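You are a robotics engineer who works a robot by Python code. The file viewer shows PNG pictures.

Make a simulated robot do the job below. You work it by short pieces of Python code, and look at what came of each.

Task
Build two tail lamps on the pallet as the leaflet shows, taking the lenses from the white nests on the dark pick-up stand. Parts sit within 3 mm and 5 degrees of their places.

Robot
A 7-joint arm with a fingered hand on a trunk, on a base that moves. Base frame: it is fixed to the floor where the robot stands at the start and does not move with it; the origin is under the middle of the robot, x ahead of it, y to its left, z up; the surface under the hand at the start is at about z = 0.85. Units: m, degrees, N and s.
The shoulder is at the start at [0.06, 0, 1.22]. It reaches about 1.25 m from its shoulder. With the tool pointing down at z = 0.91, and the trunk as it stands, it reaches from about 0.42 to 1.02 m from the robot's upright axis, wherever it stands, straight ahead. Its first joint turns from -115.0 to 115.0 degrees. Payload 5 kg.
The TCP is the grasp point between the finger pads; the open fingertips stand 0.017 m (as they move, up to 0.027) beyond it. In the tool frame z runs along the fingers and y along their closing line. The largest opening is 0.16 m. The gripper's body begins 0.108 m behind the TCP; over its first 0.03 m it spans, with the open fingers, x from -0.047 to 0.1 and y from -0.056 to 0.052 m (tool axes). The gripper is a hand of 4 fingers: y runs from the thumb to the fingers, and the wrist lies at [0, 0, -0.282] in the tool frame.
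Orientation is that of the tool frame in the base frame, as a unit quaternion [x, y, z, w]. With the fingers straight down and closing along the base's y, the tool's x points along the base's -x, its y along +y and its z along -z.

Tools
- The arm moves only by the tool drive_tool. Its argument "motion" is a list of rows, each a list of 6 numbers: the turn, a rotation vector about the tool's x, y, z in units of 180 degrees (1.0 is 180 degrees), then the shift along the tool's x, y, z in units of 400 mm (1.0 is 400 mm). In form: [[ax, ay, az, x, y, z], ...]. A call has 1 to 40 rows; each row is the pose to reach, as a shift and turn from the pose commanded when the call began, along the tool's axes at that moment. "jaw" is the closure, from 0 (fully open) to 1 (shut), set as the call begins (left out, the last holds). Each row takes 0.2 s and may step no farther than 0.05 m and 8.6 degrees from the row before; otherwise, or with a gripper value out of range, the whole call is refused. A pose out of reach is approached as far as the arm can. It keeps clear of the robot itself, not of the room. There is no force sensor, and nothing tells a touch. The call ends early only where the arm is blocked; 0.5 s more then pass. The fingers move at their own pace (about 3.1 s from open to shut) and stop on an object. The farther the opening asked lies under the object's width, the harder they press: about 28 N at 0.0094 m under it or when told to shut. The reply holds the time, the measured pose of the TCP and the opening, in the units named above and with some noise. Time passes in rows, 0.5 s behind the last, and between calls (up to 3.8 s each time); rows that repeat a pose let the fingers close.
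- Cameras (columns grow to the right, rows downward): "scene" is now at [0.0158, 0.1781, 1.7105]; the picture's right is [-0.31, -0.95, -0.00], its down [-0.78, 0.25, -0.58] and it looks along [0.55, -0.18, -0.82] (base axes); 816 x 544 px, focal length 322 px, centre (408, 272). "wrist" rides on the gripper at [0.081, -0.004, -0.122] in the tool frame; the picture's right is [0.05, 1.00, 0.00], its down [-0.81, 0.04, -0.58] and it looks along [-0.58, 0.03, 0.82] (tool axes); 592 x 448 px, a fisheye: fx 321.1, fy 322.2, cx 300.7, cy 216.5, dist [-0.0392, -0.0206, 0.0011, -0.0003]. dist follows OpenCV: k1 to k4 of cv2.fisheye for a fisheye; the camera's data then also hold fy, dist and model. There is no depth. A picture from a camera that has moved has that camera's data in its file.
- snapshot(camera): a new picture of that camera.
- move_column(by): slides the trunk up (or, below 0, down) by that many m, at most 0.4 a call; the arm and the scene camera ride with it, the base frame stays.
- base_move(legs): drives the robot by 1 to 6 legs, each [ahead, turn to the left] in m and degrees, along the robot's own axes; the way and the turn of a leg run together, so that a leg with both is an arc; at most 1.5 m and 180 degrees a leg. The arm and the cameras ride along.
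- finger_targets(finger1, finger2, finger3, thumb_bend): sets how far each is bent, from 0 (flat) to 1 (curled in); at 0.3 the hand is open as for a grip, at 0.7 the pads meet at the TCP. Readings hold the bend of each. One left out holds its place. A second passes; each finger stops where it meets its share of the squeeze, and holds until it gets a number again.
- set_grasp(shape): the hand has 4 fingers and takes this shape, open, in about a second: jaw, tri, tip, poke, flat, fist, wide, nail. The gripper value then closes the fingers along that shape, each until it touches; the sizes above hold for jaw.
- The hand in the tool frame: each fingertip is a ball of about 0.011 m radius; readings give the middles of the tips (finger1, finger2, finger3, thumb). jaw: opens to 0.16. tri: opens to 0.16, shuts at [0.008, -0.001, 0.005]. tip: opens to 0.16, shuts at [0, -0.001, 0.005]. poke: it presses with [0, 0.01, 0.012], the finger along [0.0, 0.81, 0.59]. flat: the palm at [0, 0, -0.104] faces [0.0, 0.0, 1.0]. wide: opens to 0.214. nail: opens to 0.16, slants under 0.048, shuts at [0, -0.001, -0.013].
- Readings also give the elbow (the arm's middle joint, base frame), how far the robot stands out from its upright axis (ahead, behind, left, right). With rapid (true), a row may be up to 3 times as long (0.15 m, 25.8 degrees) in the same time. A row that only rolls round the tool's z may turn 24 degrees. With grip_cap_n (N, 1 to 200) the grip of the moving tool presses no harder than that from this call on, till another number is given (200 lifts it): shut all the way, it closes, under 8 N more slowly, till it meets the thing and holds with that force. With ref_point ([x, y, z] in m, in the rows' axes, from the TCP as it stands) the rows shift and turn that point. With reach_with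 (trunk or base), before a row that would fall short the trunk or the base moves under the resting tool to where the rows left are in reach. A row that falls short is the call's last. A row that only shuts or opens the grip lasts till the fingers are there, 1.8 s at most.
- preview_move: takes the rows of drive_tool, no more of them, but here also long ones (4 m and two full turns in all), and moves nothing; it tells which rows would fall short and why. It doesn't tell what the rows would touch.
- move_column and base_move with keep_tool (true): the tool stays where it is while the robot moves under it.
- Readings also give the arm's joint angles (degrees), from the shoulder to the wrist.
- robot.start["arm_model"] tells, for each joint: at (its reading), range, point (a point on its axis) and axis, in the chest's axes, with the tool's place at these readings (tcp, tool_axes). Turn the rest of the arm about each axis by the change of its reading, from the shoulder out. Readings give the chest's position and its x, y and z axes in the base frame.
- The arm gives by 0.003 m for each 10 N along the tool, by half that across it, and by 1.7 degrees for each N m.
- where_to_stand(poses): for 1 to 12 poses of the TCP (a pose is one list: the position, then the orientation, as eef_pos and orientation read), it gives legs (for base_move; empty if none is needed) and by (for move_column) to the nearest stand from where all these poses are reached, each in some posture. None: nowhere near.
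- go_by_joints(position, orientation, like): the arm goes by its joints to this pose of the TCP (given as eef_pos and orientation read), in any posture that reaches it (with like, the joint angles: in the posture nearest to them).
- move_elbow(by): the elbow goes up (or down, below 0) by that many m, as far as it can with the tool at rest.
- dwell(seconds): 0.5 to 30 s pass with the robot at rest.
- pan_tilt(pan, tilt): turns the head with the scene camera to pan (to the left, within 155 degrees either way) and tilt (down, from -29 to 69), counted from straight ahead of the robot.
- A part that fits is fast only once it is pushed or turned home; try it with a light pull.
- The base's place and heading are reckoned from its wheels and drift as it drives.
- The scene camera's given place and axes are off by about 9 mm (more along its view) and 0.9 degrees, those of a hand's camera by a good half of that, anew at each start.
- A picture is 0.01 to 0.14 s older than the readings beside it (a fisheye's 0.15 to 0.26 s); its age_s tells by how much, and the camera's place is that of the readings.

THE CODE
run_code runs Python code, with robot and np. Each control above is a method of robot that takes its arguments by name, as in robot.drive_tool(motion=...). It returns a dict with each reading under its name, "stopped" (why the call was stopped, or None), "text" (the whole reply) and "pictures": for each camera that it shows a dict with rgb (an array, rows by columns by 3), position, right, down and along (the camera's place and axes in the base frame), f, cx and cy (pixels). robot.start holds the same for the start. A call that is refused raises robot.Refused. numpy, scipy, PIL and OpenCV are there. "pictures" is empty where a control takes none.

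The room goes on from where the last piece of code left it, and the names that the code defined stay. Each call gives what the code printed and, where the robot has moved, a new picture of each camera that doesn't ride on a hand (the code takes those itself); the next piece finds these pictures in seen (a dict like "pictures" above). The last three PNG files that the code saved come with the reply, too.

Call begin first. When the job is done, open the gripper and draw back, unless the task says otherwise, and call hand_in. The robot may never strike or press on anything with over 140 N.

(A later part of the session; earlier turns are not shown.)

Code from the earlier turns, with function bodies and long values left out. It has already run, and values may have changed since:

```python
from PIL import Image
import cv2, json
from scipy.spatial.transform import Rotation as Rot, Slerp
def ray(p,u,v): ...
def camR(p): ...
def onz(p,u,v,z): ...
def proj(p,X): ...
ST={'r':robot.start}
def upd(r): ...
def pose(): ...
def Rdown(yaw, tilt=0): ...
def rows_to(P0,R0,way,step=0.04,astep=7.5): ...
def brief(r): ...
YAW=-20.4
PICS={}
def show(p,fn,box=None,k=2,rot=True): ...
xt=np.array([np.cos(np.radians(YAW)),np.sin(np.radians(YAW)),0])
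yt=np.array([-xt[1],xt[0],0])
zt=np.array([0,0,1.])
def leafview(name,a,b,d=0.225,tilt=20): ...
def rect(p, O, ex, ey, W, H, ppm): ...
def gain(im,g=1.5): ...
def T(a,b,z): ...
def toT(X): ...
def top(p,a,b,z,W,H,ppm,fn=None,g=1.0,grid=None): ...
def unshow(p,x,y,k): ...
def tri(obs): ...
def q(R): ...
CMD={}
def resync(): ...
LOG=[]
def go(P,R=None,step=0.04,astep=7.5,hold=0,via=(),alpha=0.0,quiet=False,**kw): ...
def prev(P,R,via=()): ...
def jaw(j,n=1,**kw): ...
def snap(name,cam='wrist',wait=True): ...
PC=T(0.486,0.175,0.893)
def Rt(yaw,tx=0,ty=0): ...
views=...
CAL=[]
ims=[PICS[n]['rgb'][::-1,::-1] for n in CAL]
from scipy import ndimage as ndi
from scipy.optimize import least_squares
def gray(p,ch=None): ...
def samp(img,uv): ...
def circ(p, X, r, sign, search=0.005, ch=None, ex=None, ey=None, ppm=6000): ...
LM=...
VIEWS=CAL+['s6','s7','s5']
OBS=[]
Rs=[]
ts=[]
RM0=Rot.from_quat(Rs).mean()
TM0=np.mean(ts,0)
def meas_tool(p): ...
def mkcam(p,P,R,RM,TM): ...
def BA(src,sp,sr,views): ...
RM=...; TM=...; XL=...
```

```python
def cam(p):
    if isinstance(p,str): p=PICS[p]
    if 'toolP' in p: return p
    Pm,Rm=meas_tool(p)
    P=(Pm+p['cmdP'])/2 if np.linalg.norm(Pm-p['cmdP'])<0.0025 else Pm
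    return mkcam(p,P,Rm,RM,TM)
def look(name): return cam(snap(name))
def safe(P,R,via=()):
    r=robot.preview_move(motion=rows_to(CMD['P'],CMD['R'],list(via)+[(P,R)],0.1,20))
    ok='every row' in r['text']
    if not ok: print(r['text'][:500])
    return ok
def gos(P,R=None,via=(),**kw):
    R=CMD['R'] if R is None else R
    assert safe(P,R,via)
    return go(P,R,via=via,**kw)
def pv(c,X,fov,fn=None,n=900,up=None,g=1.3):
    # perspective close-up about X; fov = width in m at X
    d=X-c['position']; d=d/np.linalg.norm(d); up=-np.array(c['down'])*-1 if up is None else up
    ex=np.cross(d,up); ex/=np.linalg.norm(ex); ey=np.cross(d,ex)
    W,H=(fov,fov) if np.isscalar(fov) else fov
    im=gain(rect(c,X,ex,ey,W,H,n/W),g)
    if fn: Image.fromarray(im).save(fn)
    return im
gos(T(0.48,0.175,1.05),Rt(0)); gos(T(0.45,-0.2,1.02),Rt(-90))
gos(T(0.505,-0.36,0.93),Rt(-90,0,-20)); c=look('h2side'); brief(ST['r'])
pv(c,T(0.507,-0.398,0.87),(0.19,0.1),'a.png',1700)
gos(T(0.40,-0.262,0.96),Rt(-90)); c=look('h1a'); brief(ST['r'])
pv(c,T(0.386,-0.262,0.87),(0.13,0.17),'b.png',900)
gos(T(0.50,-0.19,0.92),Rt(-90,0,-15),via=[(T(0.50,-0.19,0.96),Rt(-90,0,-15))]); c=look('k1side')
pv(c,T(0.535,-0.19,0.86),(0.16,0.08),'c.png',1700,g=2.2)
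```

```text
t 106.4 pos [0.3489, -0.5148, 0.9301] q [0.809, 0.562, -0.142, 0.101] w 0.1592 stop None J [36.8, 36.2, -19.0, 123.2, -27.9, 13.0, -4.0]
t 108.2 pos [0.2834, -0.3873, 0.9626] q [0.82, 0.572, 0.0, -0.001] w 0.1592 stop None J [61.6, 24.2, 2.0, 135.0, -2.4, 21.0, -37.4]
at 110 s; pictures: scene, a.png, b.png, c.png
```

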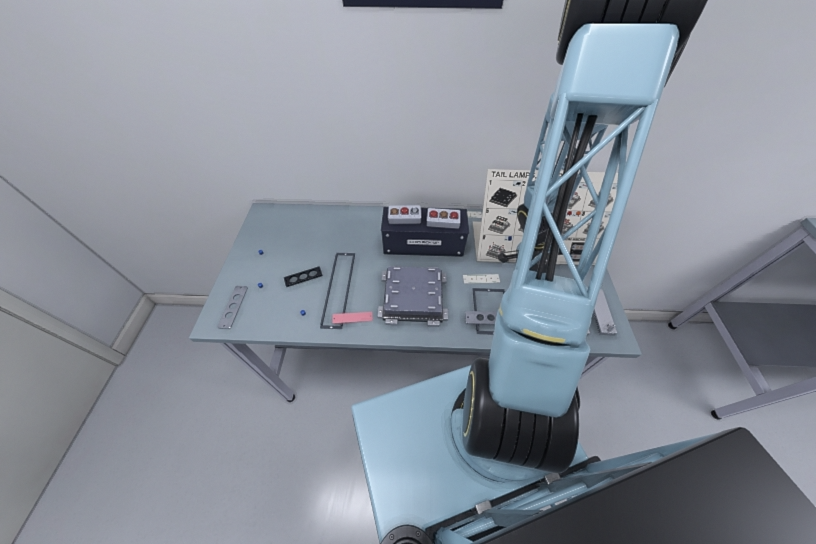

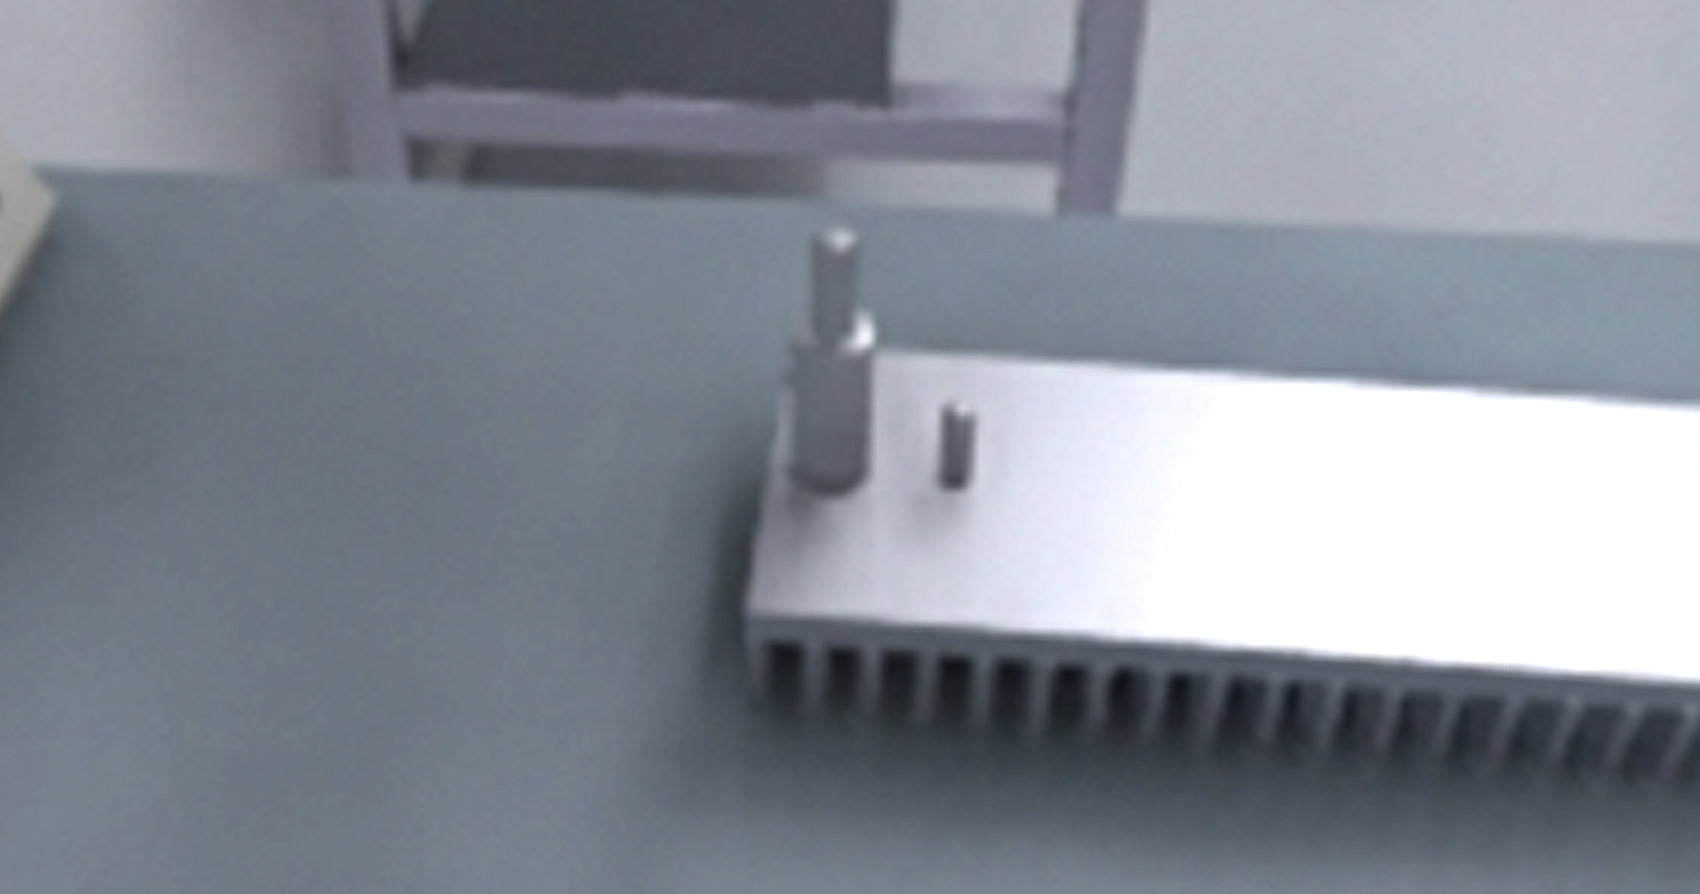

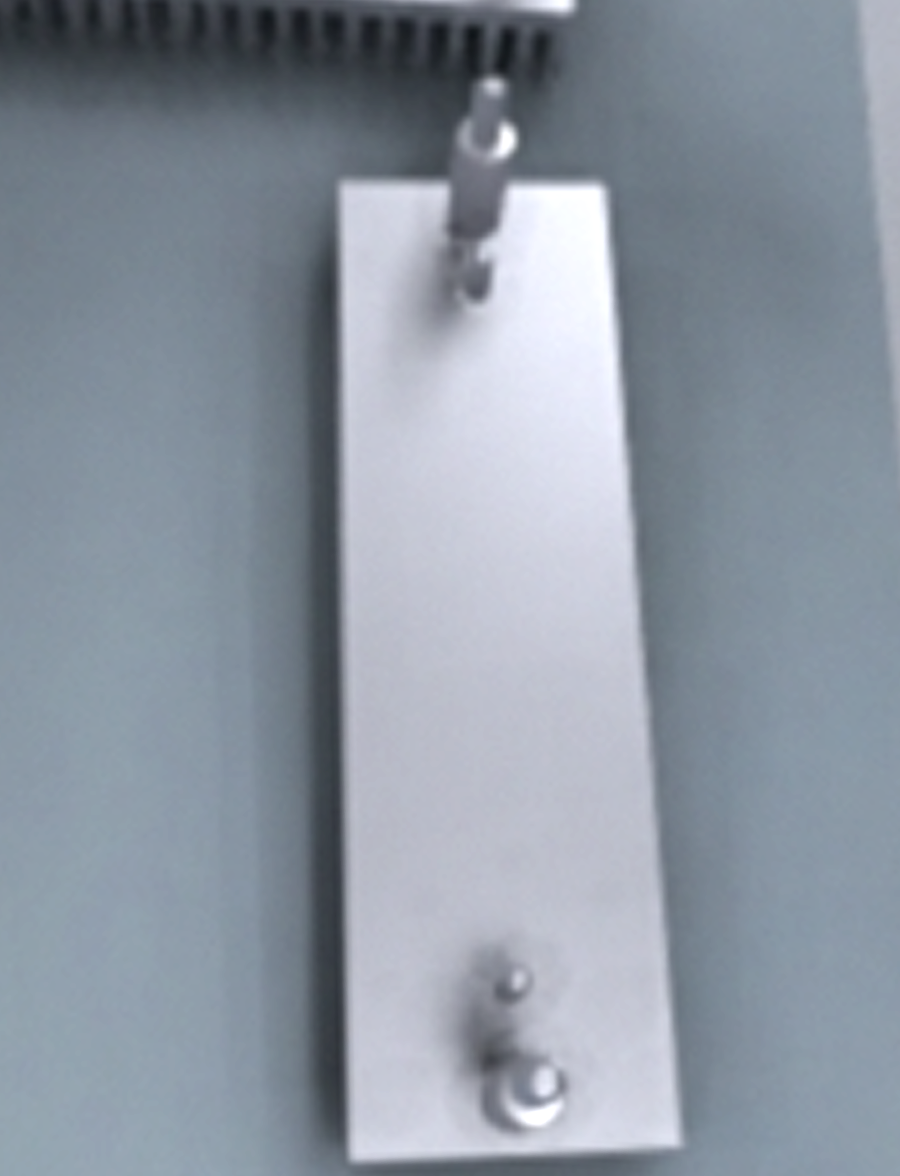

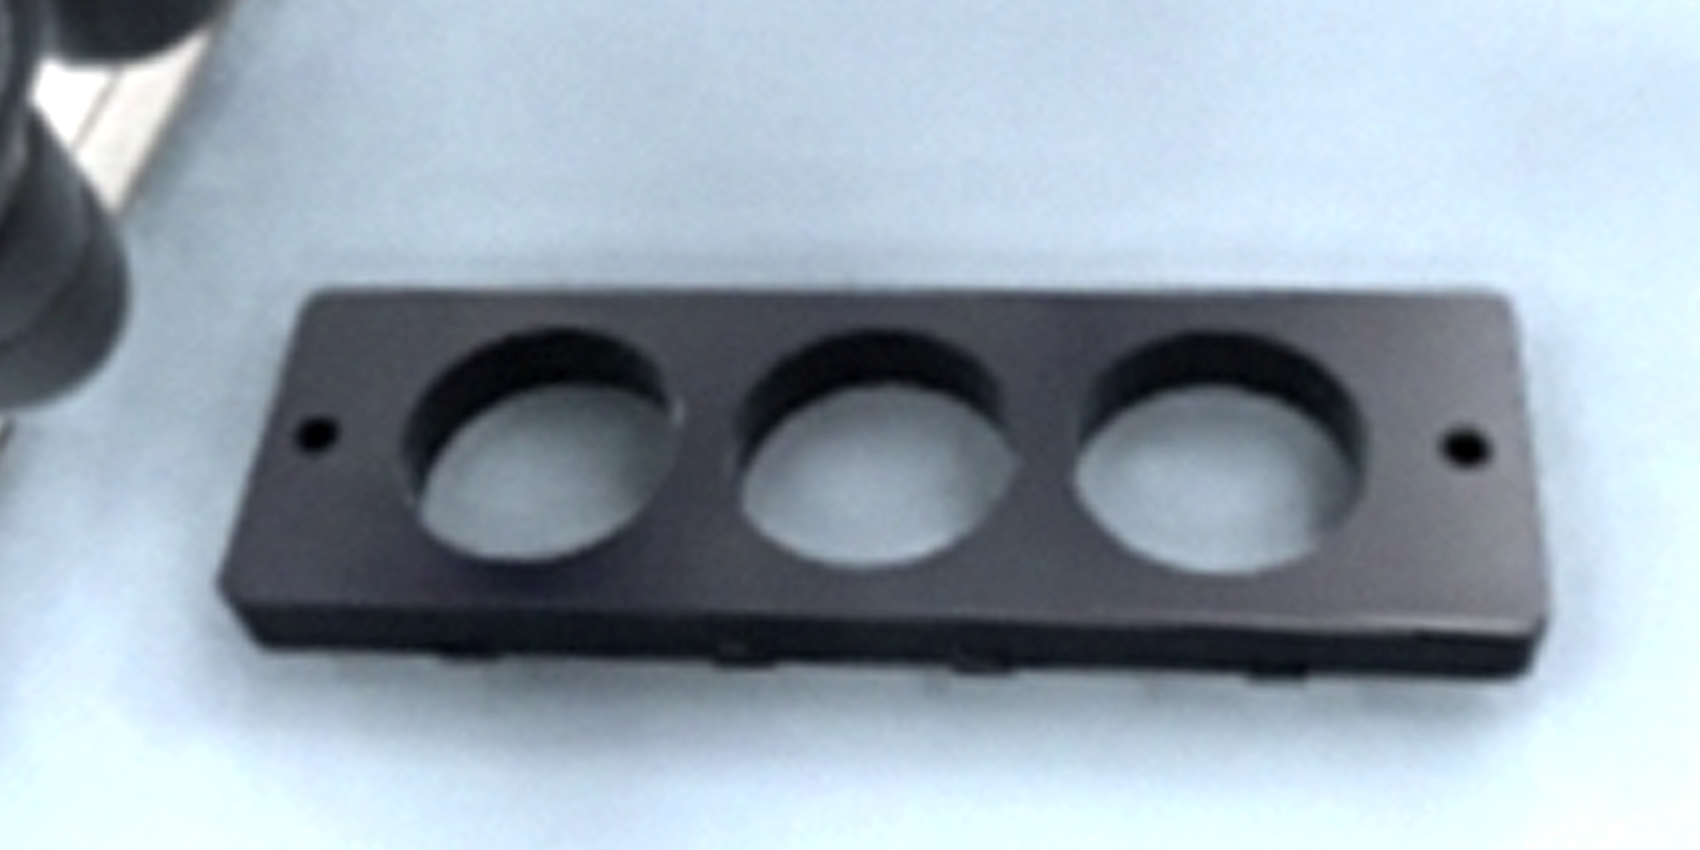

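```python
ims=[top(cam(n),0.46,-0.32,0.864,0.3,0.34,2000,None,1.3,0.05) for n in('s0','s8','c7')]
ims2=[top(cam(n),0.46,-0.32,0.864,0.3,0.34,2000,None,1.3,0.05) for n in('h2side','h1a','k1side')]
Image.fromarray(np.vstack([np.hstack(ims),np.hstack(ims2)])).save('a.png')
Image.fromarray(gain(np.hstack([PICS[n]['rgb'][::-1,::-1] for n in('h2side','h1a','k1side')]),1.3)).save('b.png')
for P,R,e,er in LOG[-6:]: print(toT(P).round(3),(e*1000).round(1),np.degrees(er).round(2))
```

```text
Traceback (most recent call last):
  File "code17", line 2, in <module>
    ims=[top(cam(n),0.46,-0.32,0.864,0.3,0.34,2000,None,1.3,0.05) for n in('s0','s8','c7')]
             ~~~^^^
  File "code16", line 6, in cam
    P=(Pm+p['cmdP'])/2 if np.linalg.norm(Pm-p['cmdP'])<0.0025 else Pm
                                            ~^^^^^^^^
KeyError: 'cmdP'
at 110 s; pictures: none, as the robot has not moved
```

```python
def cam(p):
    if isinstance(p,str): p=PICS[p]
    if 'toolP' in p: return p
    Pm,Rm=meas_tool(p)
    P=(Pm+p['cmdP'])/2 if 'cmdP' in p and np.linalg.norm(Pm-p['cmdP'])<0.0025 else Pm
    return mkcam(p,P,Rm,RM,TM)
ims=[top(cam(n),0.46,-0.32,0.864,0.3,0.34,2000,None,1.3,0.05) for n in('s0','s8','c7')]
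ims2=[top(cam(n),0.46,-0.32,0.864,0.3,0.34,2000,None,1.3,0.05) for n in('h2side','h1a','k1side')]
Image.fromarray(np.vstack([np.hstack(ims),np.hstack(ims2)])).save('a.png')
Image.fromarray(gain(np.hstack([PICS[n]['rgb'][::-1,::-1] for n in('h2side','h1a','k1side')]),1.3)).save('b.png')
for P,R,e,er in LOG[-6:]: print(toT(P).round(3),(e*1000).round(1),np.degrees(er).round(2))
```

```text
[0.465 0.2   1.009] [-0.5  0.4 -0.9] [-0.22 -0.16  0.04]
[0.48  0.175 1.05 ] [ 1.5  0.1 -1. ] [-0.04 -0.23 -0.22]
[ 0.45 -0.2   1.02] [ 0.1 -0.6  0.6] [ 0.04 -0.25 -0.22]
[ 0.505 -0.36   0.93 ] [ 1.1 -1.2  0. ] [ 0.12 -0.15 -0.01]
[ 0.4   -0.262  0.96 ] [ 3.3 -1.8  1.9] [-0.13  0.19  0.36]
[ 0.5  -0.19  0.92] [-1.4 -0.4 -0.8] [ 0.01  0.26 -0.1 ]
at 110 s; pictures: a.png, b.png
```

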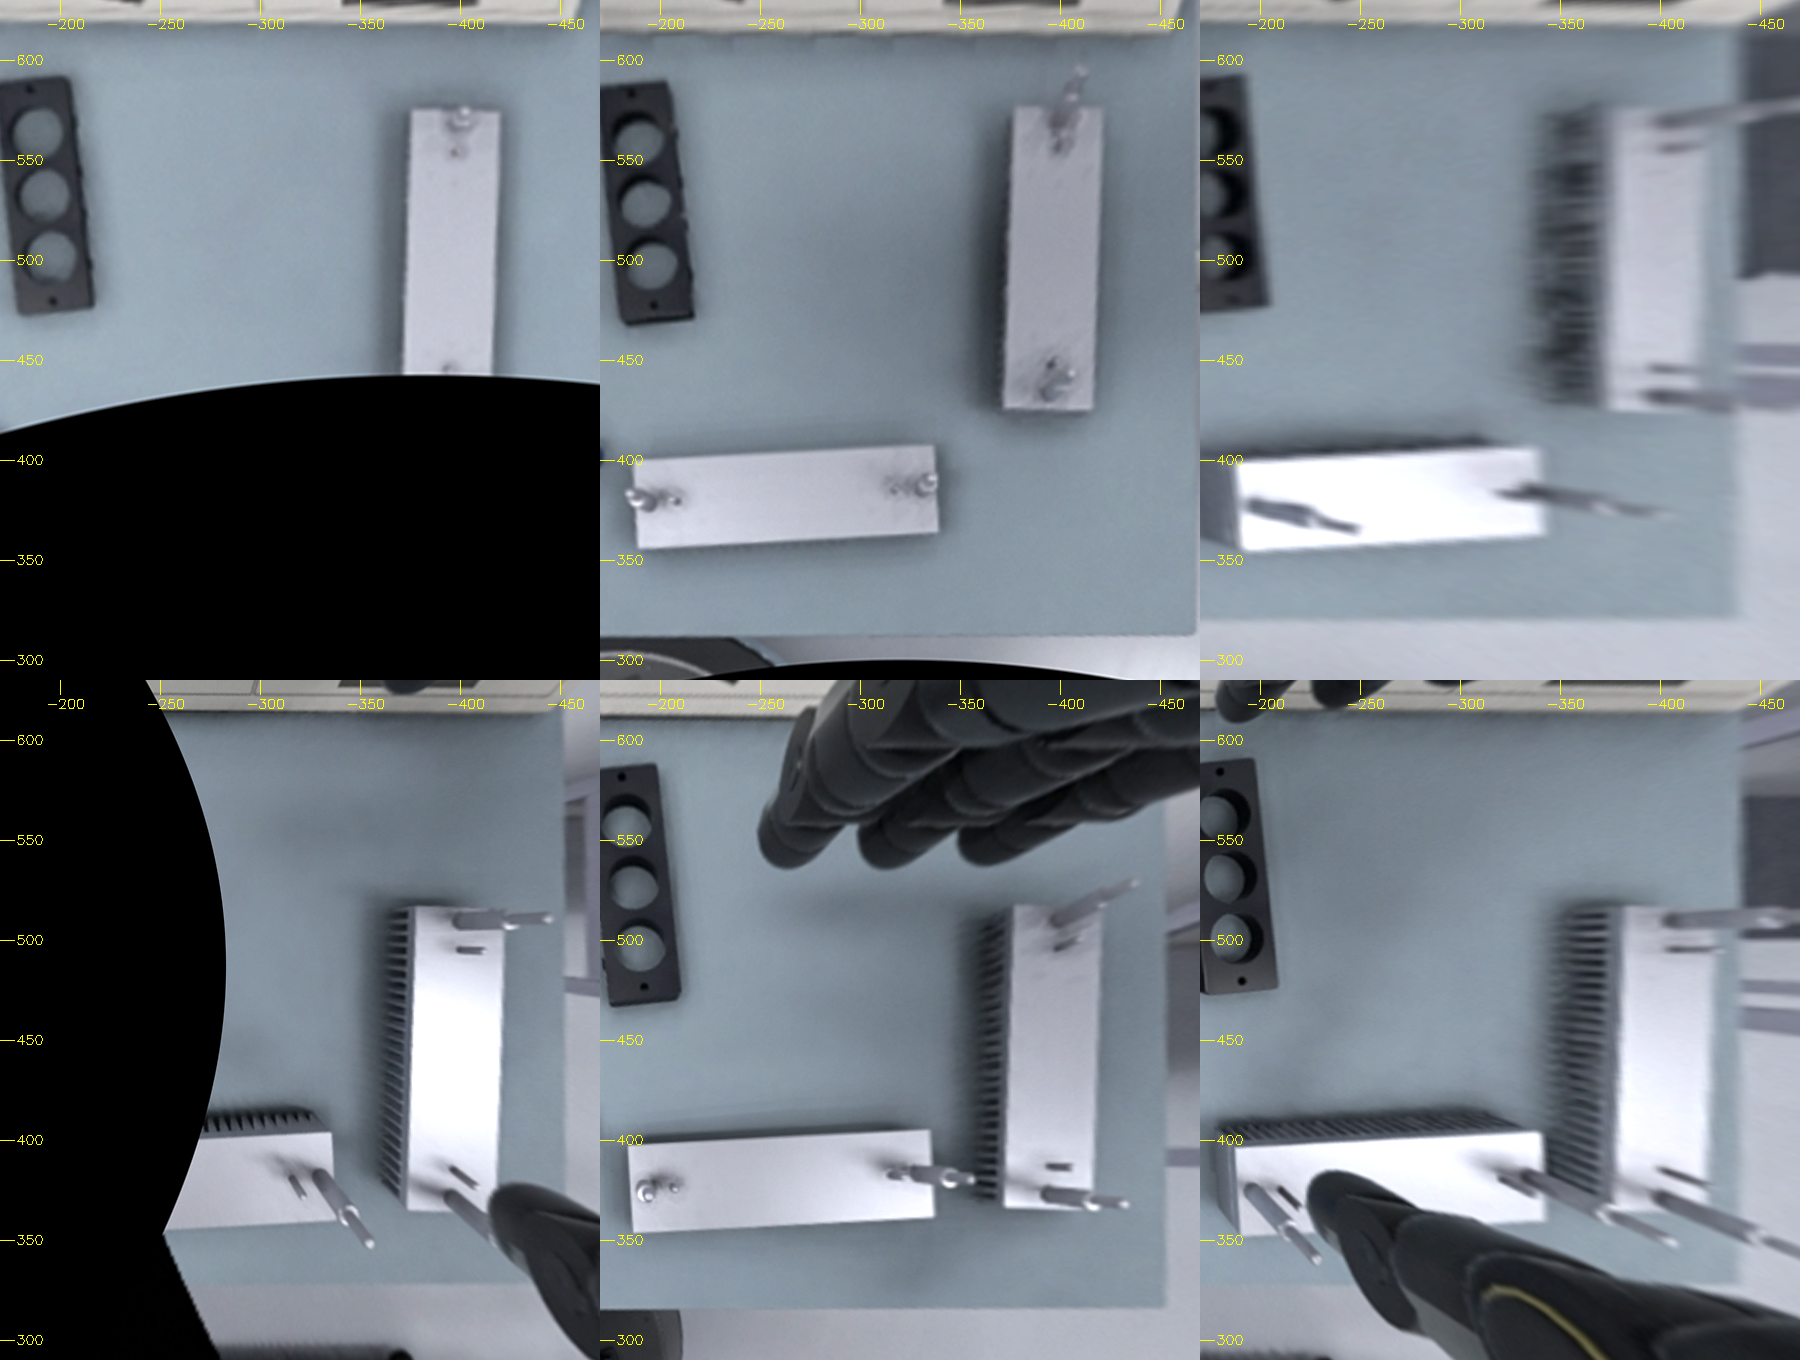

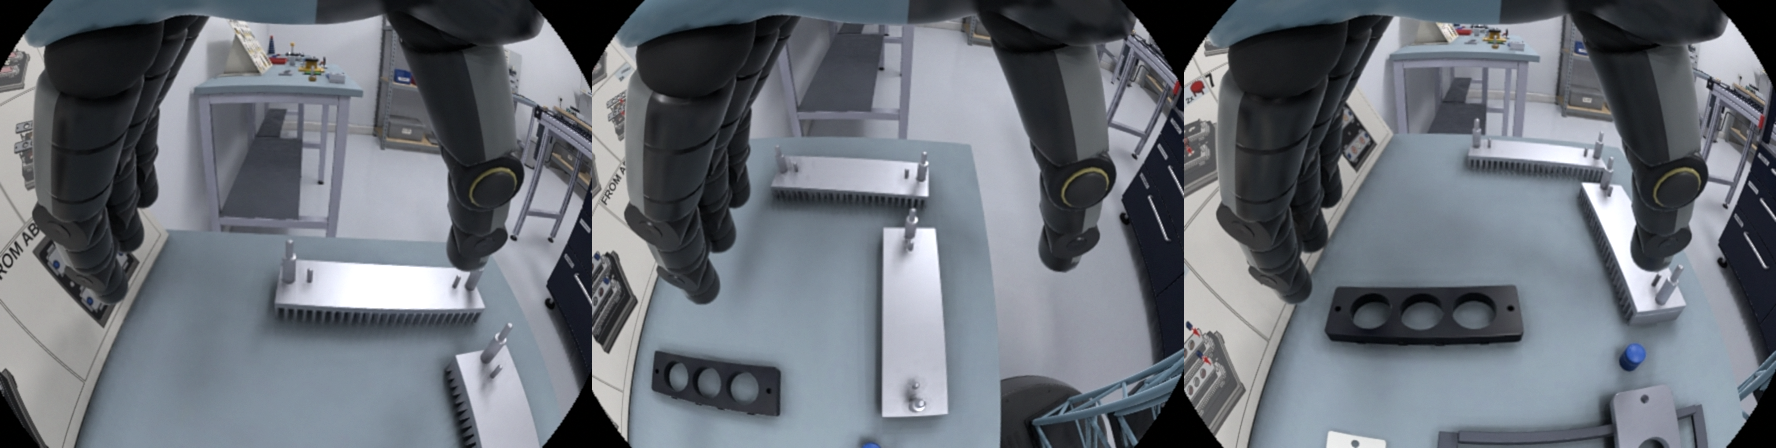

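```python
# part frame: x along the length, y across, z up; origin = middle of top face
def m_rect(L,W,z=0,margin=0.004,ds=0.002,pol=0,sides='lrfb'):
    pts=[]
    for s in (1,-1):
        if ('l' if s>0 else 'r') in sides:
            for x in np.arange(-L/2+margin,L/2-margin+1e-9,ds): pts.append([x,s*W/2,z,0,s,0,pol])
        if ('f' if s>0 else 'b') in sides:
            for y in np.arange(-W/2+margin,W/2-margin+1e-9,ds/2): pts.append([s*L/2,y,z,s,0,0,pol])
    return np.array(pts)
def m_circ(x,y,r,z=0,n=24,pol=0):
    t=np.arange(n)*2*np.pi/n
    return np.array([[x+r*np.cos(a),y+r*np.sin(a),z,np.cos(a),np.sin(a),0,pol] for a in t])
def Rp(yaw,pitch=0,roll=0): return Rot.from_euler('ZYX',[YAW+yaw,pitch,roll],degrees=True)
def find_edges(c,X,N,pol,k,ch=None,minmag=4,mask=None):
    g=gray(c,ch)
    uv=proj(c,X); tn=np.cross(N,c.get('_up',zt)); 
    tv=proj(c,X+tn*1e-4)-uv; tv/=np.linalg.norm(tv,axis=1,keepdims=True)+1e-12
    n=np.stack([tv[:,1],-tv[:,0]],1); sg=np.sign(((proj(c,X+N*1e-4)-uv)*n).sum(1)); n*=sg[:,None]
    s=np.arange(-k-1,k+1.01,0.25)
    S=uv[:,None,:]+s[None,:,None]*n[:,None,:]
    pr=sum(cv2.remap(g,(S[...,0]+d*tv[:,None,0]).astype(np.float32),(S[...,1]+d*tv[:,None,1]).astype(np.float32),cv2.INTER_CUBIC) for d in(-0.7,0,0.7))/3
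    gr=ndi.gaussian_filter1d(pr,2.0,axis=1,order=1)*4
    sc=np.where(pol[:,None]==0,np.abs(gr),-pol[:,None]*gr)   # pol=+1: inside brighter
    sc2=sc*np.exp(-0.5*(s/(k*1.0))**2)[None]; sc2[:,:4]=0; sc2[:,-4:]=0
    i=np.argmax(sc2,1); ar=np.arange(len(i))
    for _ in range(3):
        i=np.clip(i,2,len(s)-3); i=i+np.argmax(np.stack([sc[ar,i-1],sc[ar,i],sc[ar,i+1]],1),1)-1
    i=np.clip(i,1,len(s)-2)
    a,b,d=sc[ar,i-1],sc[ar,i],sc[ar,i+1]; off=np.clip((a-d)/(2*(a-2*b+d)-1e-9),-1,1)
    t=s[i]+off*0.25; E=uv+t[:,None]*n
    ok=(b>minmag)&(np.abs(t)<k)&(uv[:,0]>3)&(uv[:,0]<g.shape[1]-4)&(uv[:,1]>3)&(uv[:,1]<g.shape[0]-4)
    if mask is not None:
        ii=np.clip(np.round(E).astype(int),0,[g.shape[1]-1,g.shape[0]-1]); ok&=~mask[ii[:,1],ii[:,0]]
    return E,n,ok,b
def fit(cams,model,x0,free,ks=(8,4,2.5,1.5),ch=None,verbose=True,masks=None,minmag=4,prior=None):
    # x: dict a,b,z (m, table frame), yaw,pitch,roll (deg) and any shape numbers; model(x) -> points
    x=dict(pitch=0.,roll=0.); x.update(x0)
    sc={k:(1.0 if k in('yaw','pitch','roll') else 1e-3) for k in free}
    def world(x):
        M=model(x); R=Rp(x['yaw'],x['pitch'],x['roll']); return T(x['a'],x['b'],x['z'])+R.apply(M[:,:3]),R.apply(M[:,3:6]),M[:,6]
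    for k in ks:
        X,N,pol=world(x); D=[find_edges(c,X,N,pol,k,ch,minmag,None if masks is None else masks[i]) for i,c in enumerate(cams)]
        def f(v):
            y=dict(x); y.update({kk:x[kk]+vv*sc[kk] for kk,vv in zip(free,v)}); X,_,_=world(y)
            r=[((proj(c,X[d[2]])-d[0][d[2]])*d[1][d[2]]).sum(1) for c,d in zip(cams,D)]
            if prior: r.append(np.array([(y[kk]-m)/sd*0.3 for kk,(m,sd) in prior.items()]))
            return np.concatenate(r)
        s=least_squares(f,np.zeros(len(free)),loss='cauchy',f_scale=max(0.3,k/8),diff_step=None)
        x.update({kk:x[kk]+vv*sc[kk] for kk,vv in zip(free,s.x)})
    r=s.fun; x['_n']=int((np.abs(r)<0.6).sum()); x['_N']=len(X)*len(cams); x['_rms']=float(np.sqrt(np.mean(r[np.abs(r)<0.6]**2))); x['_D']=D; x['_X']=world(x)[0]
    if verbose: print(fmt(x))
    return x
def fmt(x): return ' '.join('%s=%.2f'%(k,v*(1 if k in('yaw','pitch','roll') else 1000)) for k,v in x.items() if k[0]!='_')+(' | inl %d/%d rms %.2f'%(x['_n'],x['_N'],x['_rms']) if '_n' in x else '')
def overlay(c,Xs,fn=None,k=5,g=1.4,pad=18,box=None,cols=((0,255,0),(255,0,0),(255,255,0),(0,255,255),(255,0,255))):
    if not isinstance(Xs,(list,tuple)): Xs=[Xs]
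    uv=[proj(c,np.atleast_2d(X)) for X in Xs]; al=np.vstack(uv)
    H,W=c['rgb'].shape[:2]
    x0,y0,x1,y1=box or (int(max(0,al[:,0].min()-pad)),int(max(0,al[:,1].min()-pad)),int(min(W,al[:,0].max()+pad)),int(min(H,al[:,1].max()+pad)))
    im=cv2.resize(gain(c['rgb'][y0:y1,x0:x1],g),None,fx=k,fy=k,interpolation=cv2.INTER_CUBIC)
    for u,col in zip(uv,cols*3):
        for a,b in u: cv2.circle(im,(int(round((a-x0+.5)*k-.5)),int(round((b-y0+.5)*k-.5))),1,col,-1)
    im=np.ascontiguousarray(im[::-1,::-1])
    if fn: Image.fromarray(im).save(fn)
    return im
def side(ims,fn,vert=False):
    if vert:
        W=max(i.shape[1] for i in ims); im=np.vstack([np.pad(i,((0,4),(0,W-i.shape[1]),(0,0))) for i in ims])
    else:
        H=max(i.shape[0] for i in ims); im=np.hstack([np.pad(i,((0,H-i.shape[0]),(0,4),(0,0))) for i in ims])
    if fn: Image.fromarray(im).save(fn)
    return im
def srect(L0,W0,pol=0,**kw):
    M0=m_rect(L0,W0,pol=pol,**kw)
    def f(x):
        M=M0.copy(); M[:,0]*=x.get('L',L0)/L0; M[:,1]*=x.get('W',W0)/W0; return M
    return f
mHS=srect(0.15,0.044,pol=1)
cs=[cam(n) for n in('s8','h1a','k1side','h2side','s7')]
H1=fit(cs,mHS,dict(a=0.3815,b=-0.262,z=0.865,yaw=92.5,L=0.15,W=0.044),['a','b','z','yaw','L','W'])
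cs2=[cam(n) for n in('h1a','k1side','h2side')]
H2=fit(cs2,mHS,dict(a=0.441,b=-0.396,z=0.865,yaw=-1.5,L=0.15,W=0.044),['a','b','z','yaw','L','W'])
# vertical section through the posts of H2
c=cam('h2side'); R=Rp(H2['yaw']); O=T(H2['a'],H2['b'],H2['z'])
im=gain(rect(c,O+R.apply([0.06,0,0.012]),-R.apply([1,0,0]),-zt,0.05,0.06,20000),1.3).copy()
for z in range(-15,41,5): y=int((0.042-z/1000)*20000); cv2.line(im,(0,y),(1000,y),(255,255,0),1); cv2.putText(im,str(z),(3,y-3),0,0.6,(255,255,0),1)
for x in range(40,85,5): u=int((0.085-x/1000)*20000); cv2.line(im,(u,0),(u,1200),(0,255,255),1); cv2.putText(im,str(x),(u+2,15),0,0.6,(0,255,255),1)
Image.fromarray(im).save('a.png')
side([overlay(c,H1['_X'],k=4) for c in cs[:3]],'b.png')
```

```text
pitch=0.00 roll=0.00 a=380.46 b=-260.75 z=867.34 yaw=93.08 L=148.61 W=43.56 | inl 539/1090 rms 0.29
pitch=0.00 roll=0.00 a=440.92 b=-393.88 z=867.87 yaw=-1.80 L=150.02 W=43.34 | inl 371/654 rms 0.25
at 110 s; pictures: a.png, b.png
```

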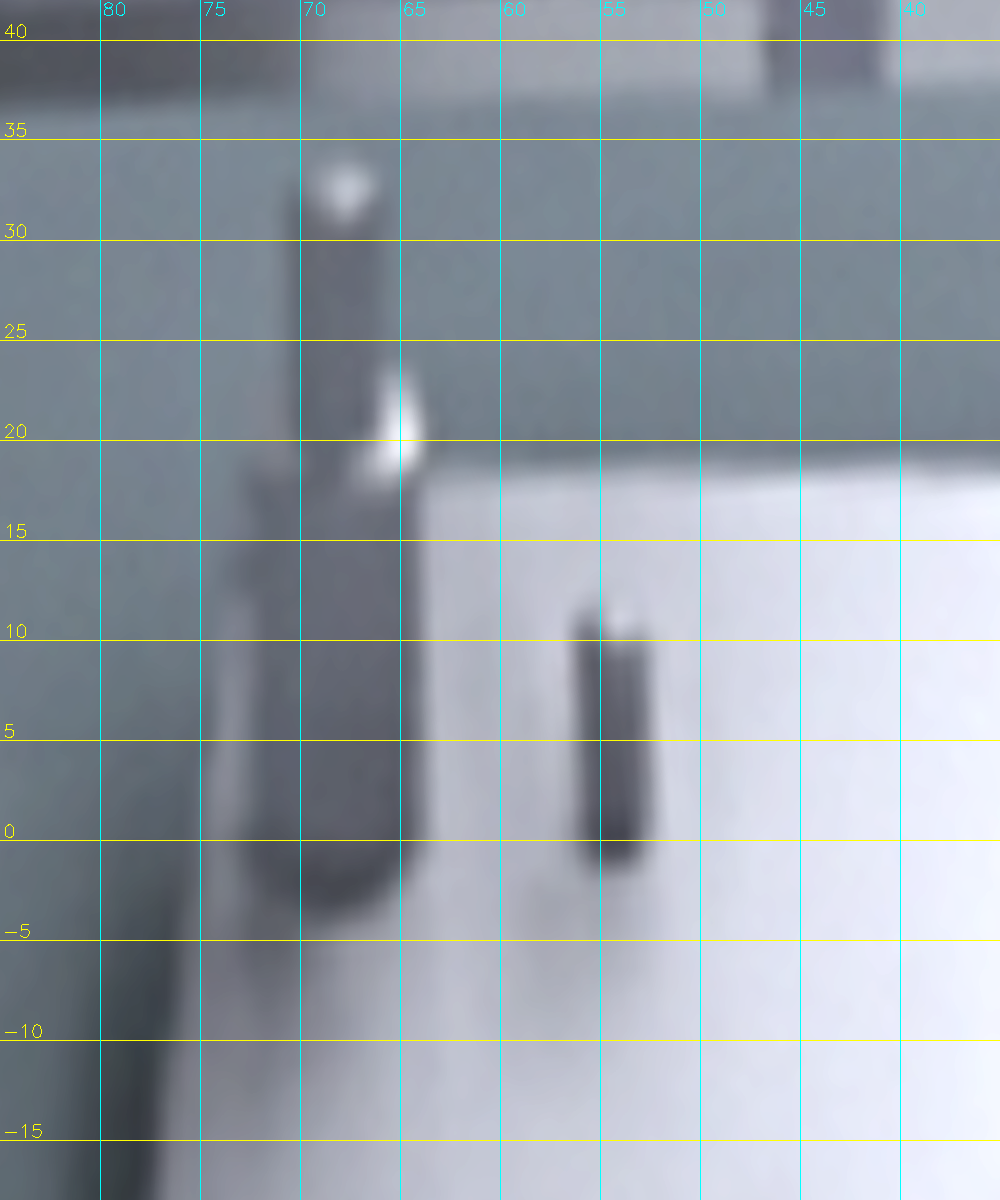

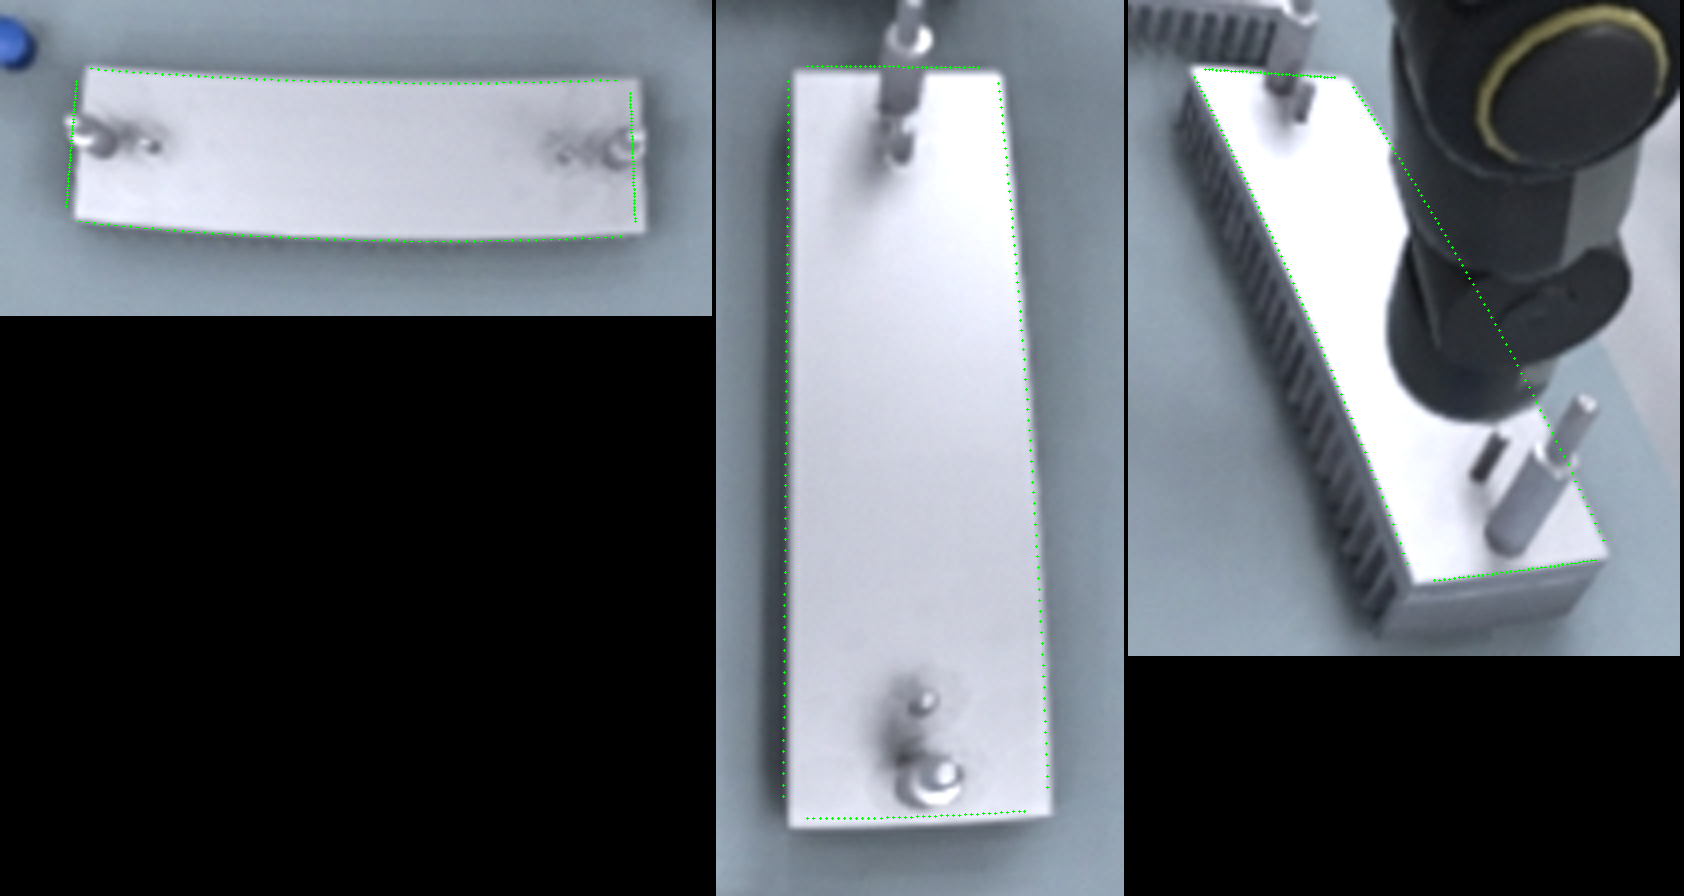

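```python
RM,TM,XL,D=BA('avg',0.0005,0.07,CAL)
CC={}
for i,n in enumerate(CAL):
    p=PICS[n]; Pm,Rm=meas_tool(p); P=(Pm+p['cmdP'])/2; R=Rot.from_quat([Rm.as_quat(),p['cmdR'].as_quat()]).mean()
    CC[n]=mkcam(p,P+D[i,:3],Rot.from_rotvec(D[i,3:])*R,RM,TM)
def mPAL(x):
    out=[]
    for s in(1,-1):
        for t in(1,-1):
            for u in (1,-1):
                M=m_rect(0.005,0.02,pol=0,margin=0.002,ds=0.004); M[:,0]*=x['w']/0.005; M[:,1]*=x['l1']/0.02
                M[:,0]+=s*x['na']+t*x['ga']; M[:,1]+=u*x['sb']; out.append(M)
            M=m_rect(0.005,0.028,pol=0,margin=0.002,ds=0.004); M[:,0]*=x['w']/0.005; M[:,1]*=x['l2']/0.028
            M=M[:,[1,0,2,4,3,5,6]]; M[:,0]+=s*x['na']; M[:,1]+=t*x['gb']; out.append(M)
    M=np.vstack(out); M[:,6]=1; return M
cs=[CC[n] for n in('c0','c3','c5','c6','c7','c8','c10','c12','c13','c16')]
PAL=fit(cs,mPAL,dict(a=0.48,b=0.1744,z=0.899,yaw=0,w=0.005,l1=0.02,l2=0.028,na=0.044,ga=0.025,sb=0.055,gb=0.078),['a','b','z','yaw','w','l1','l2','na','ga','sb','gb'],ks=(4,2.5,1.5,1.2))
side([overlay(c,PAL['_X'],k=3.5) for c in (CC['c6'],CC['c0'])],'b.png');
```

```text
avg cost 44.4 px rms 0.111 mount rot [ 0.29  0.4  -0.24] t [ 1.83  1.49 -0.99] sd [0.58 0.43 1.64] Dpos [0.42 0.36 0.3 ] Drot [0.055 0.025 0.058]
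pitch=0.00 roll=0.00 a=480.36 b=174.46 z=899.24 yaw=0.08 w=5.44 l1=19.80 l2=27.88 na=44.15 ga=25.30 sb=55.13 gb=78.38 | inl 2551/2720 rms 0.22
at 110 s; pictures: b.png
```

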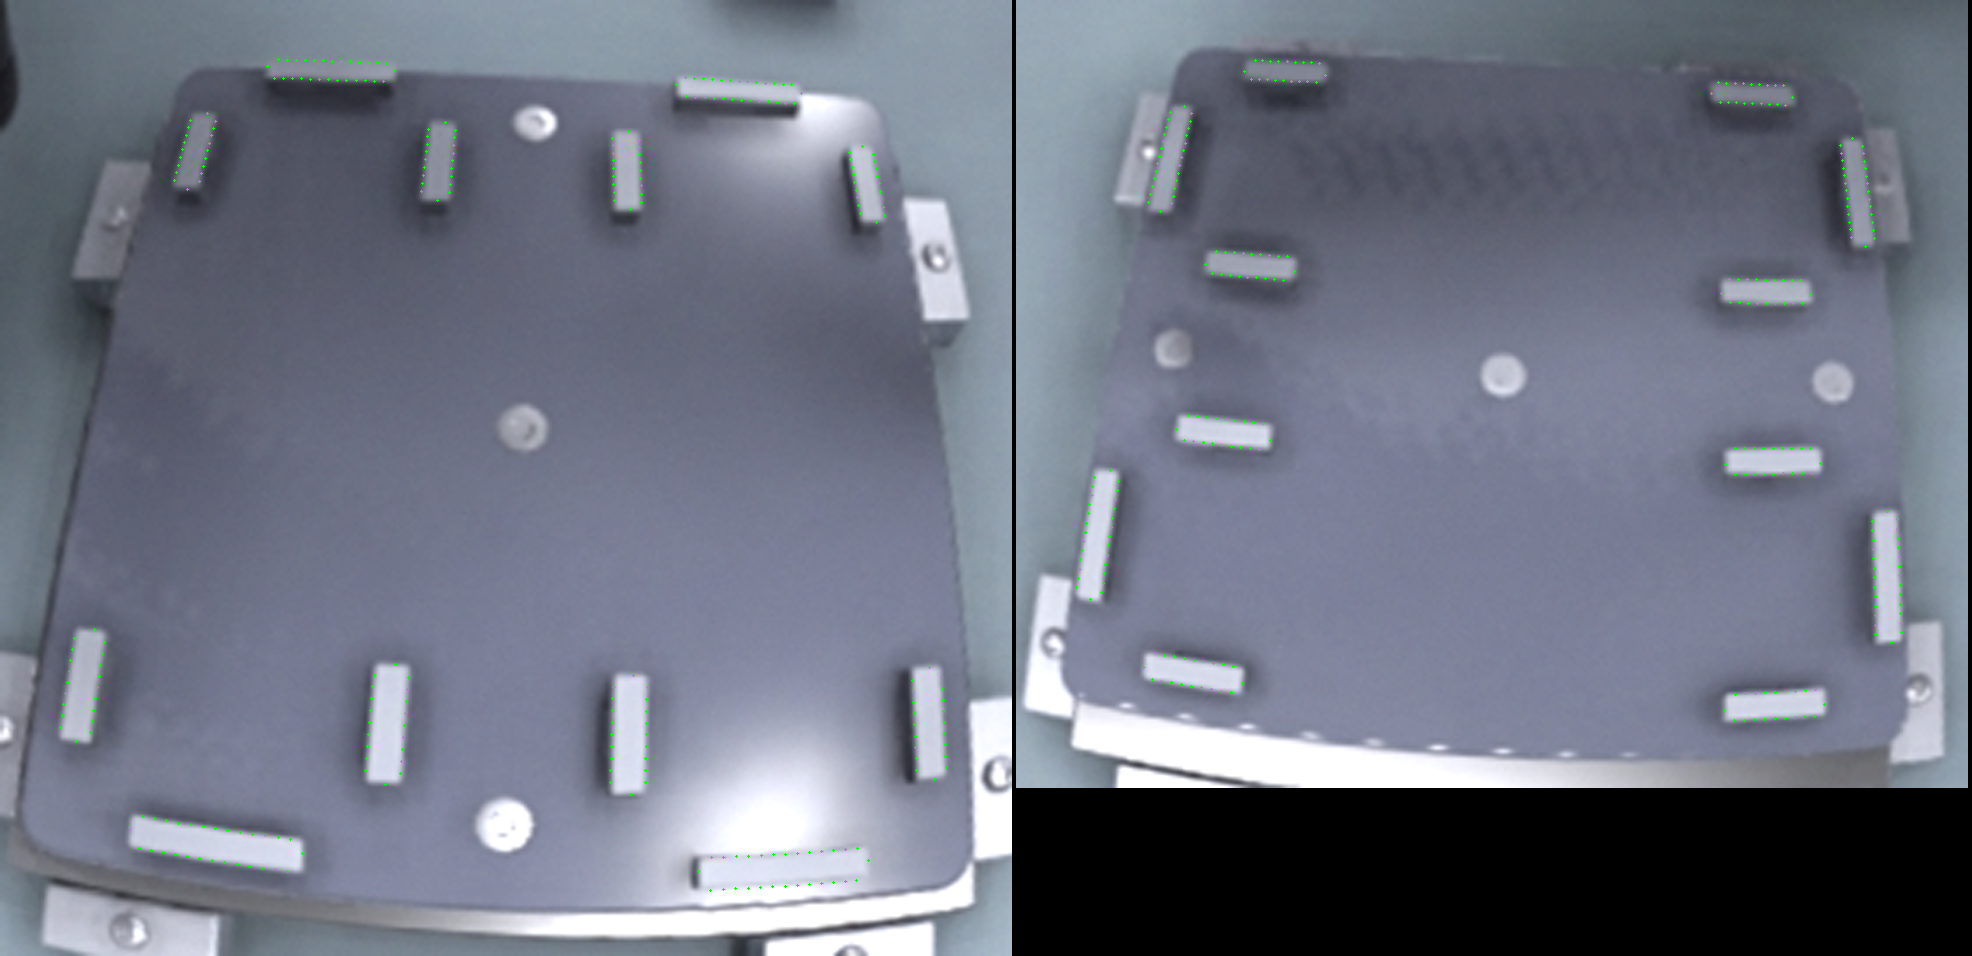

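```python
def jw(w): return float(np.clip(1-w/0.16,0,1))
gos(T(0.51,-0.295,0.93),Rt(-90),via=[(T(0.50,-0.19,0.95),Rt(-90))]); jaw(jw(0.06),2)
def tipz(r=None):
    r=r or ST['r']; P,R=np.array(r['eef_pos']),Rot.from_quat(r['orientation']); return P+R.apply(np.array(r['fingertips']))
go(T(0.51,-0.295,0.88))
c0=look('t0')
for z in np.arange(0.874,0.8615,-0.002):
    go(T(0.51,-0.295,z)); r=upd(robot.dwell(seconds=0.5))
    print(round(z,4),r['eef_pos'][2],round((r['eef_pos'][2]-z)*1000,1),[f[2] for f in r['fingertips']],r['width'],tipz()[:,2].round(4))
    if r['eef_pos'][2]-z>0.003: break
go(T(0.51,-0.295,0.90)); c=look('t1'); show(c,'a.png',k=2)
```

```text
0.874 0.8736 -0.4 [0.0071, 0.0051, 0.0069, 0.0046] 0.0599 [0.8665 0.8685 0.8667 0.869 ]
0.872 0.8711 -0.9 [0.0071, 0.0051, 0.0069, 0.0046] 0.0599 [0.864  0.866  0.8642 0.8665]
0.87 0.8696 -0.4 [0.0071, 0.0051, 0.0069, 0.0046] 0.0599 [0.8625 0.8645 0.8627 0.865 ]
0.868 0.8684 0.4 [0.0071, 0.0051, 0.0069, 0.0046] 0.0599 [0.8614 0.8634 0.8616 0.8637]
0.866 0.8682 2.2 [0.0071, 0.0051, 0.0069, 0.0046] 0.0597 [0.8613 0.8633 0.8615 0.8634]
0.864 0.8685 4.5 [0.0064, 0.0051, 0.0069, 0.0046] 0.0588 [0.8624 0.8637 0.8619 0.8636]
at 123 s; pictures: scene, a.png
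```

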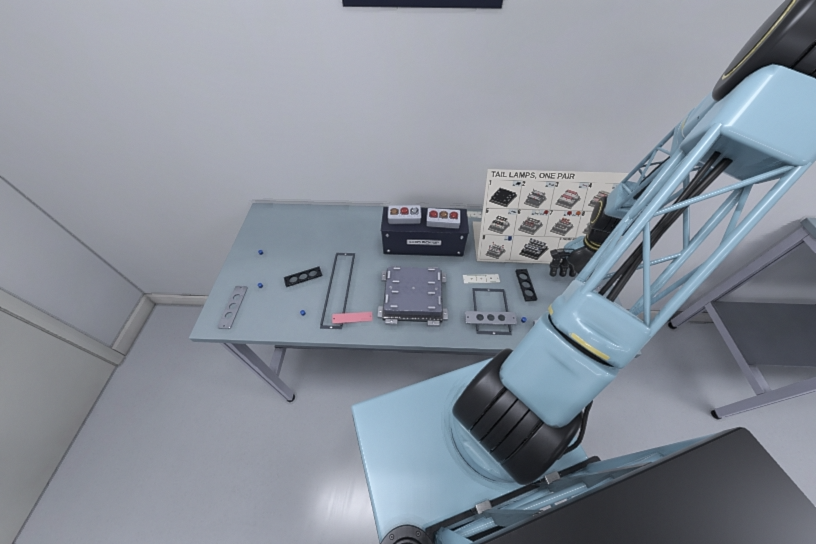

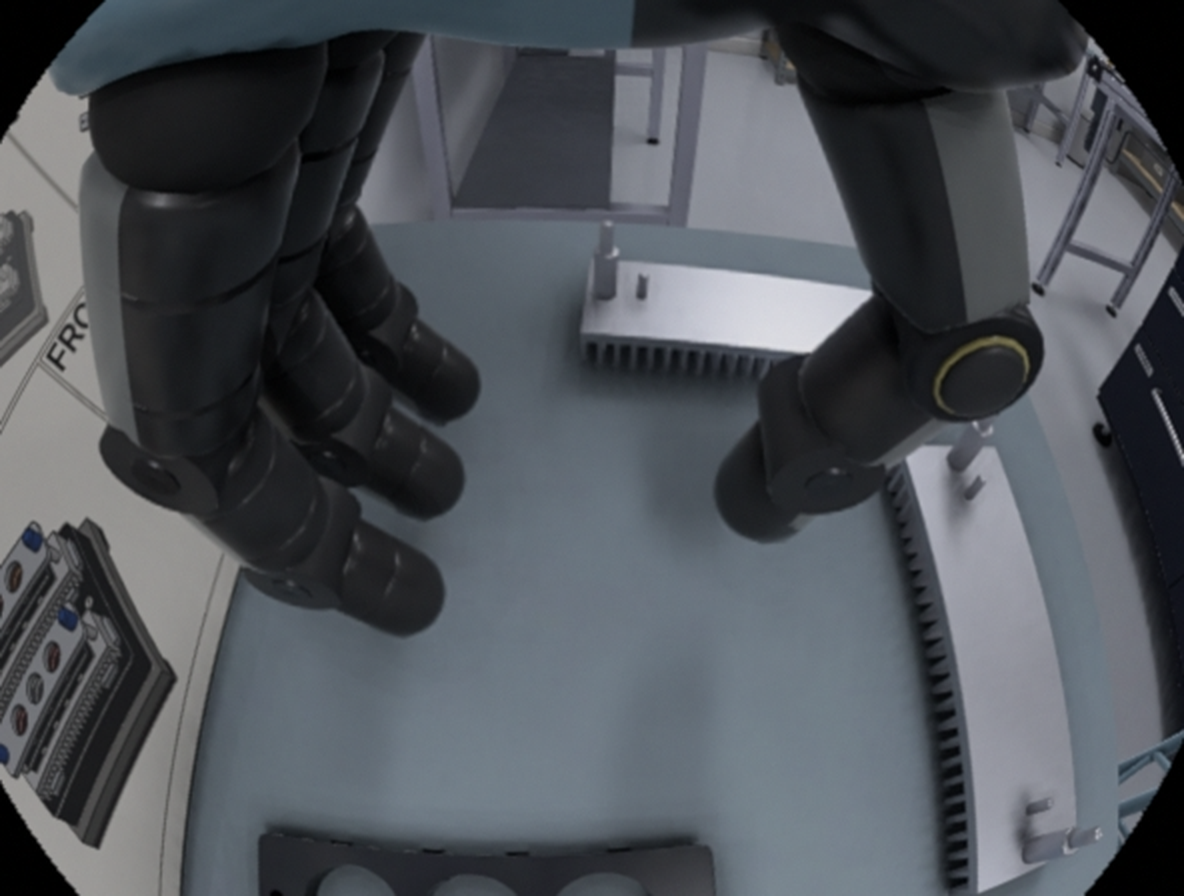

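```python
cs=[CC[n] for n in('c0','c1','c4','c5','c6','c8','c13','c7','c12')]
mLED=srect(0.118,0.034,pol=1)
B1=fit(cs,mLED,dict(a=0.555,b=-0.048,z=0.851,yaw=-86,L=0.118,W=0.034),['a','b','z','yaw','L','W'],ks=(3,2,1.5),ch=(0.7,0.3,0))
def mEdge(x): return np.array([[0,y,0,-1,0,0,0] for y in np.arange(-0.15,0.15,0.003)],float)
cs=[CC[n] for n in('c5','c6','c7','c8','c10','c11','c12','c14','c15','c16','c2')]
E=fit(cs,mEdge,dict(a=0.312,b=0.175,z=0.849,yaw=0),['a','z','yaw'],ks=(4,2,1.5))
```

```text
pitch=0.00 roll=0.00 a=554.83 b=-47.82 z=850.21 yaw=-86.01 L=118.38 W=33.92 | inl 1338/1494 rms 0.21
pitch=0.00 roll=0.00 a=309.82 b=175.00 z=846.92 yaw=-0.07 | inl 591/1100 rms 0.26
at 123 s; pictures: none, as the robot has not moved
```

```python
TM=TM+np.array([0,0,-0.002]); PAL['z']+=0.002
for k in XL: XL[k]=XL[k]+0.002*zt
c=cam('t0')
x=fit([c],mHS,dict(a=0.441,b=-0.394,z=0.869,yaw=-1.8),['a','b','z','yaw']); H2=x
R=Rp(x['yaw']); O=T(x['a'],x['b'],x['z'])
im=gain(rect(c,O+R.apply([0.055,0.022,-0.01]),-R.apply([1,0,0]),-zt,0.05,0.04,20000),1.8).copy()
for z in range(-28,10,2): y=int((0.010-z/1000)*20000); cv2.line(im,(0,y),(200,y),(255,255,0),1); cv2.putText(im,str(z),(3,y-3),0,0.6,(255,255,0),1)
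Image.fromarray(im).save('a.png')
go(T(0.51,-0.295,0.94)); jaw(jw(0.068),1)
gos(T(0.3805,-0.2607,0.935),Rt(-86.9)); c=look('h1p')
H1=fit([c],mHS,dict(a=0.3805,b=-0.2607,z=0.869,yaw=93.1),['a','b','z','yaw'])
H1b=fit([c],mHS,H1,['a','b','z','yaw','pitch','roll'],ks=(2,1.5))
overlay(c,H1['_X'],'b.png',k=3,box=(0,0,592,448)); brief(ST['r'])
```

```text
pitch=0.00 roll=0.00 a=441.27 b=-396.34 z=869.33 yaw=-2.13 | inl 133/218 rms 0.17
pitch=0.00 roll=0.00 a=381.69 b=-261.50 z=867.28 yaw=93.01 | inl 208/218 rms 0.22
pitch=0.76 roll=0.40 a=381.74 b=-261.52 z=866.42 yaw=92.96 | inl 211/218 rms 0.14
t 126.5 pos [0.2656, -0.3764, 0.9348] q [0.806, 0.592, 0.002, -0.002] w 0.0672 stop None J [72.9, 27.0, 12.7, 137.6, -19.2, 17.0, -25.7]
at 126 s; pictures: scene, a.png, b.png
```

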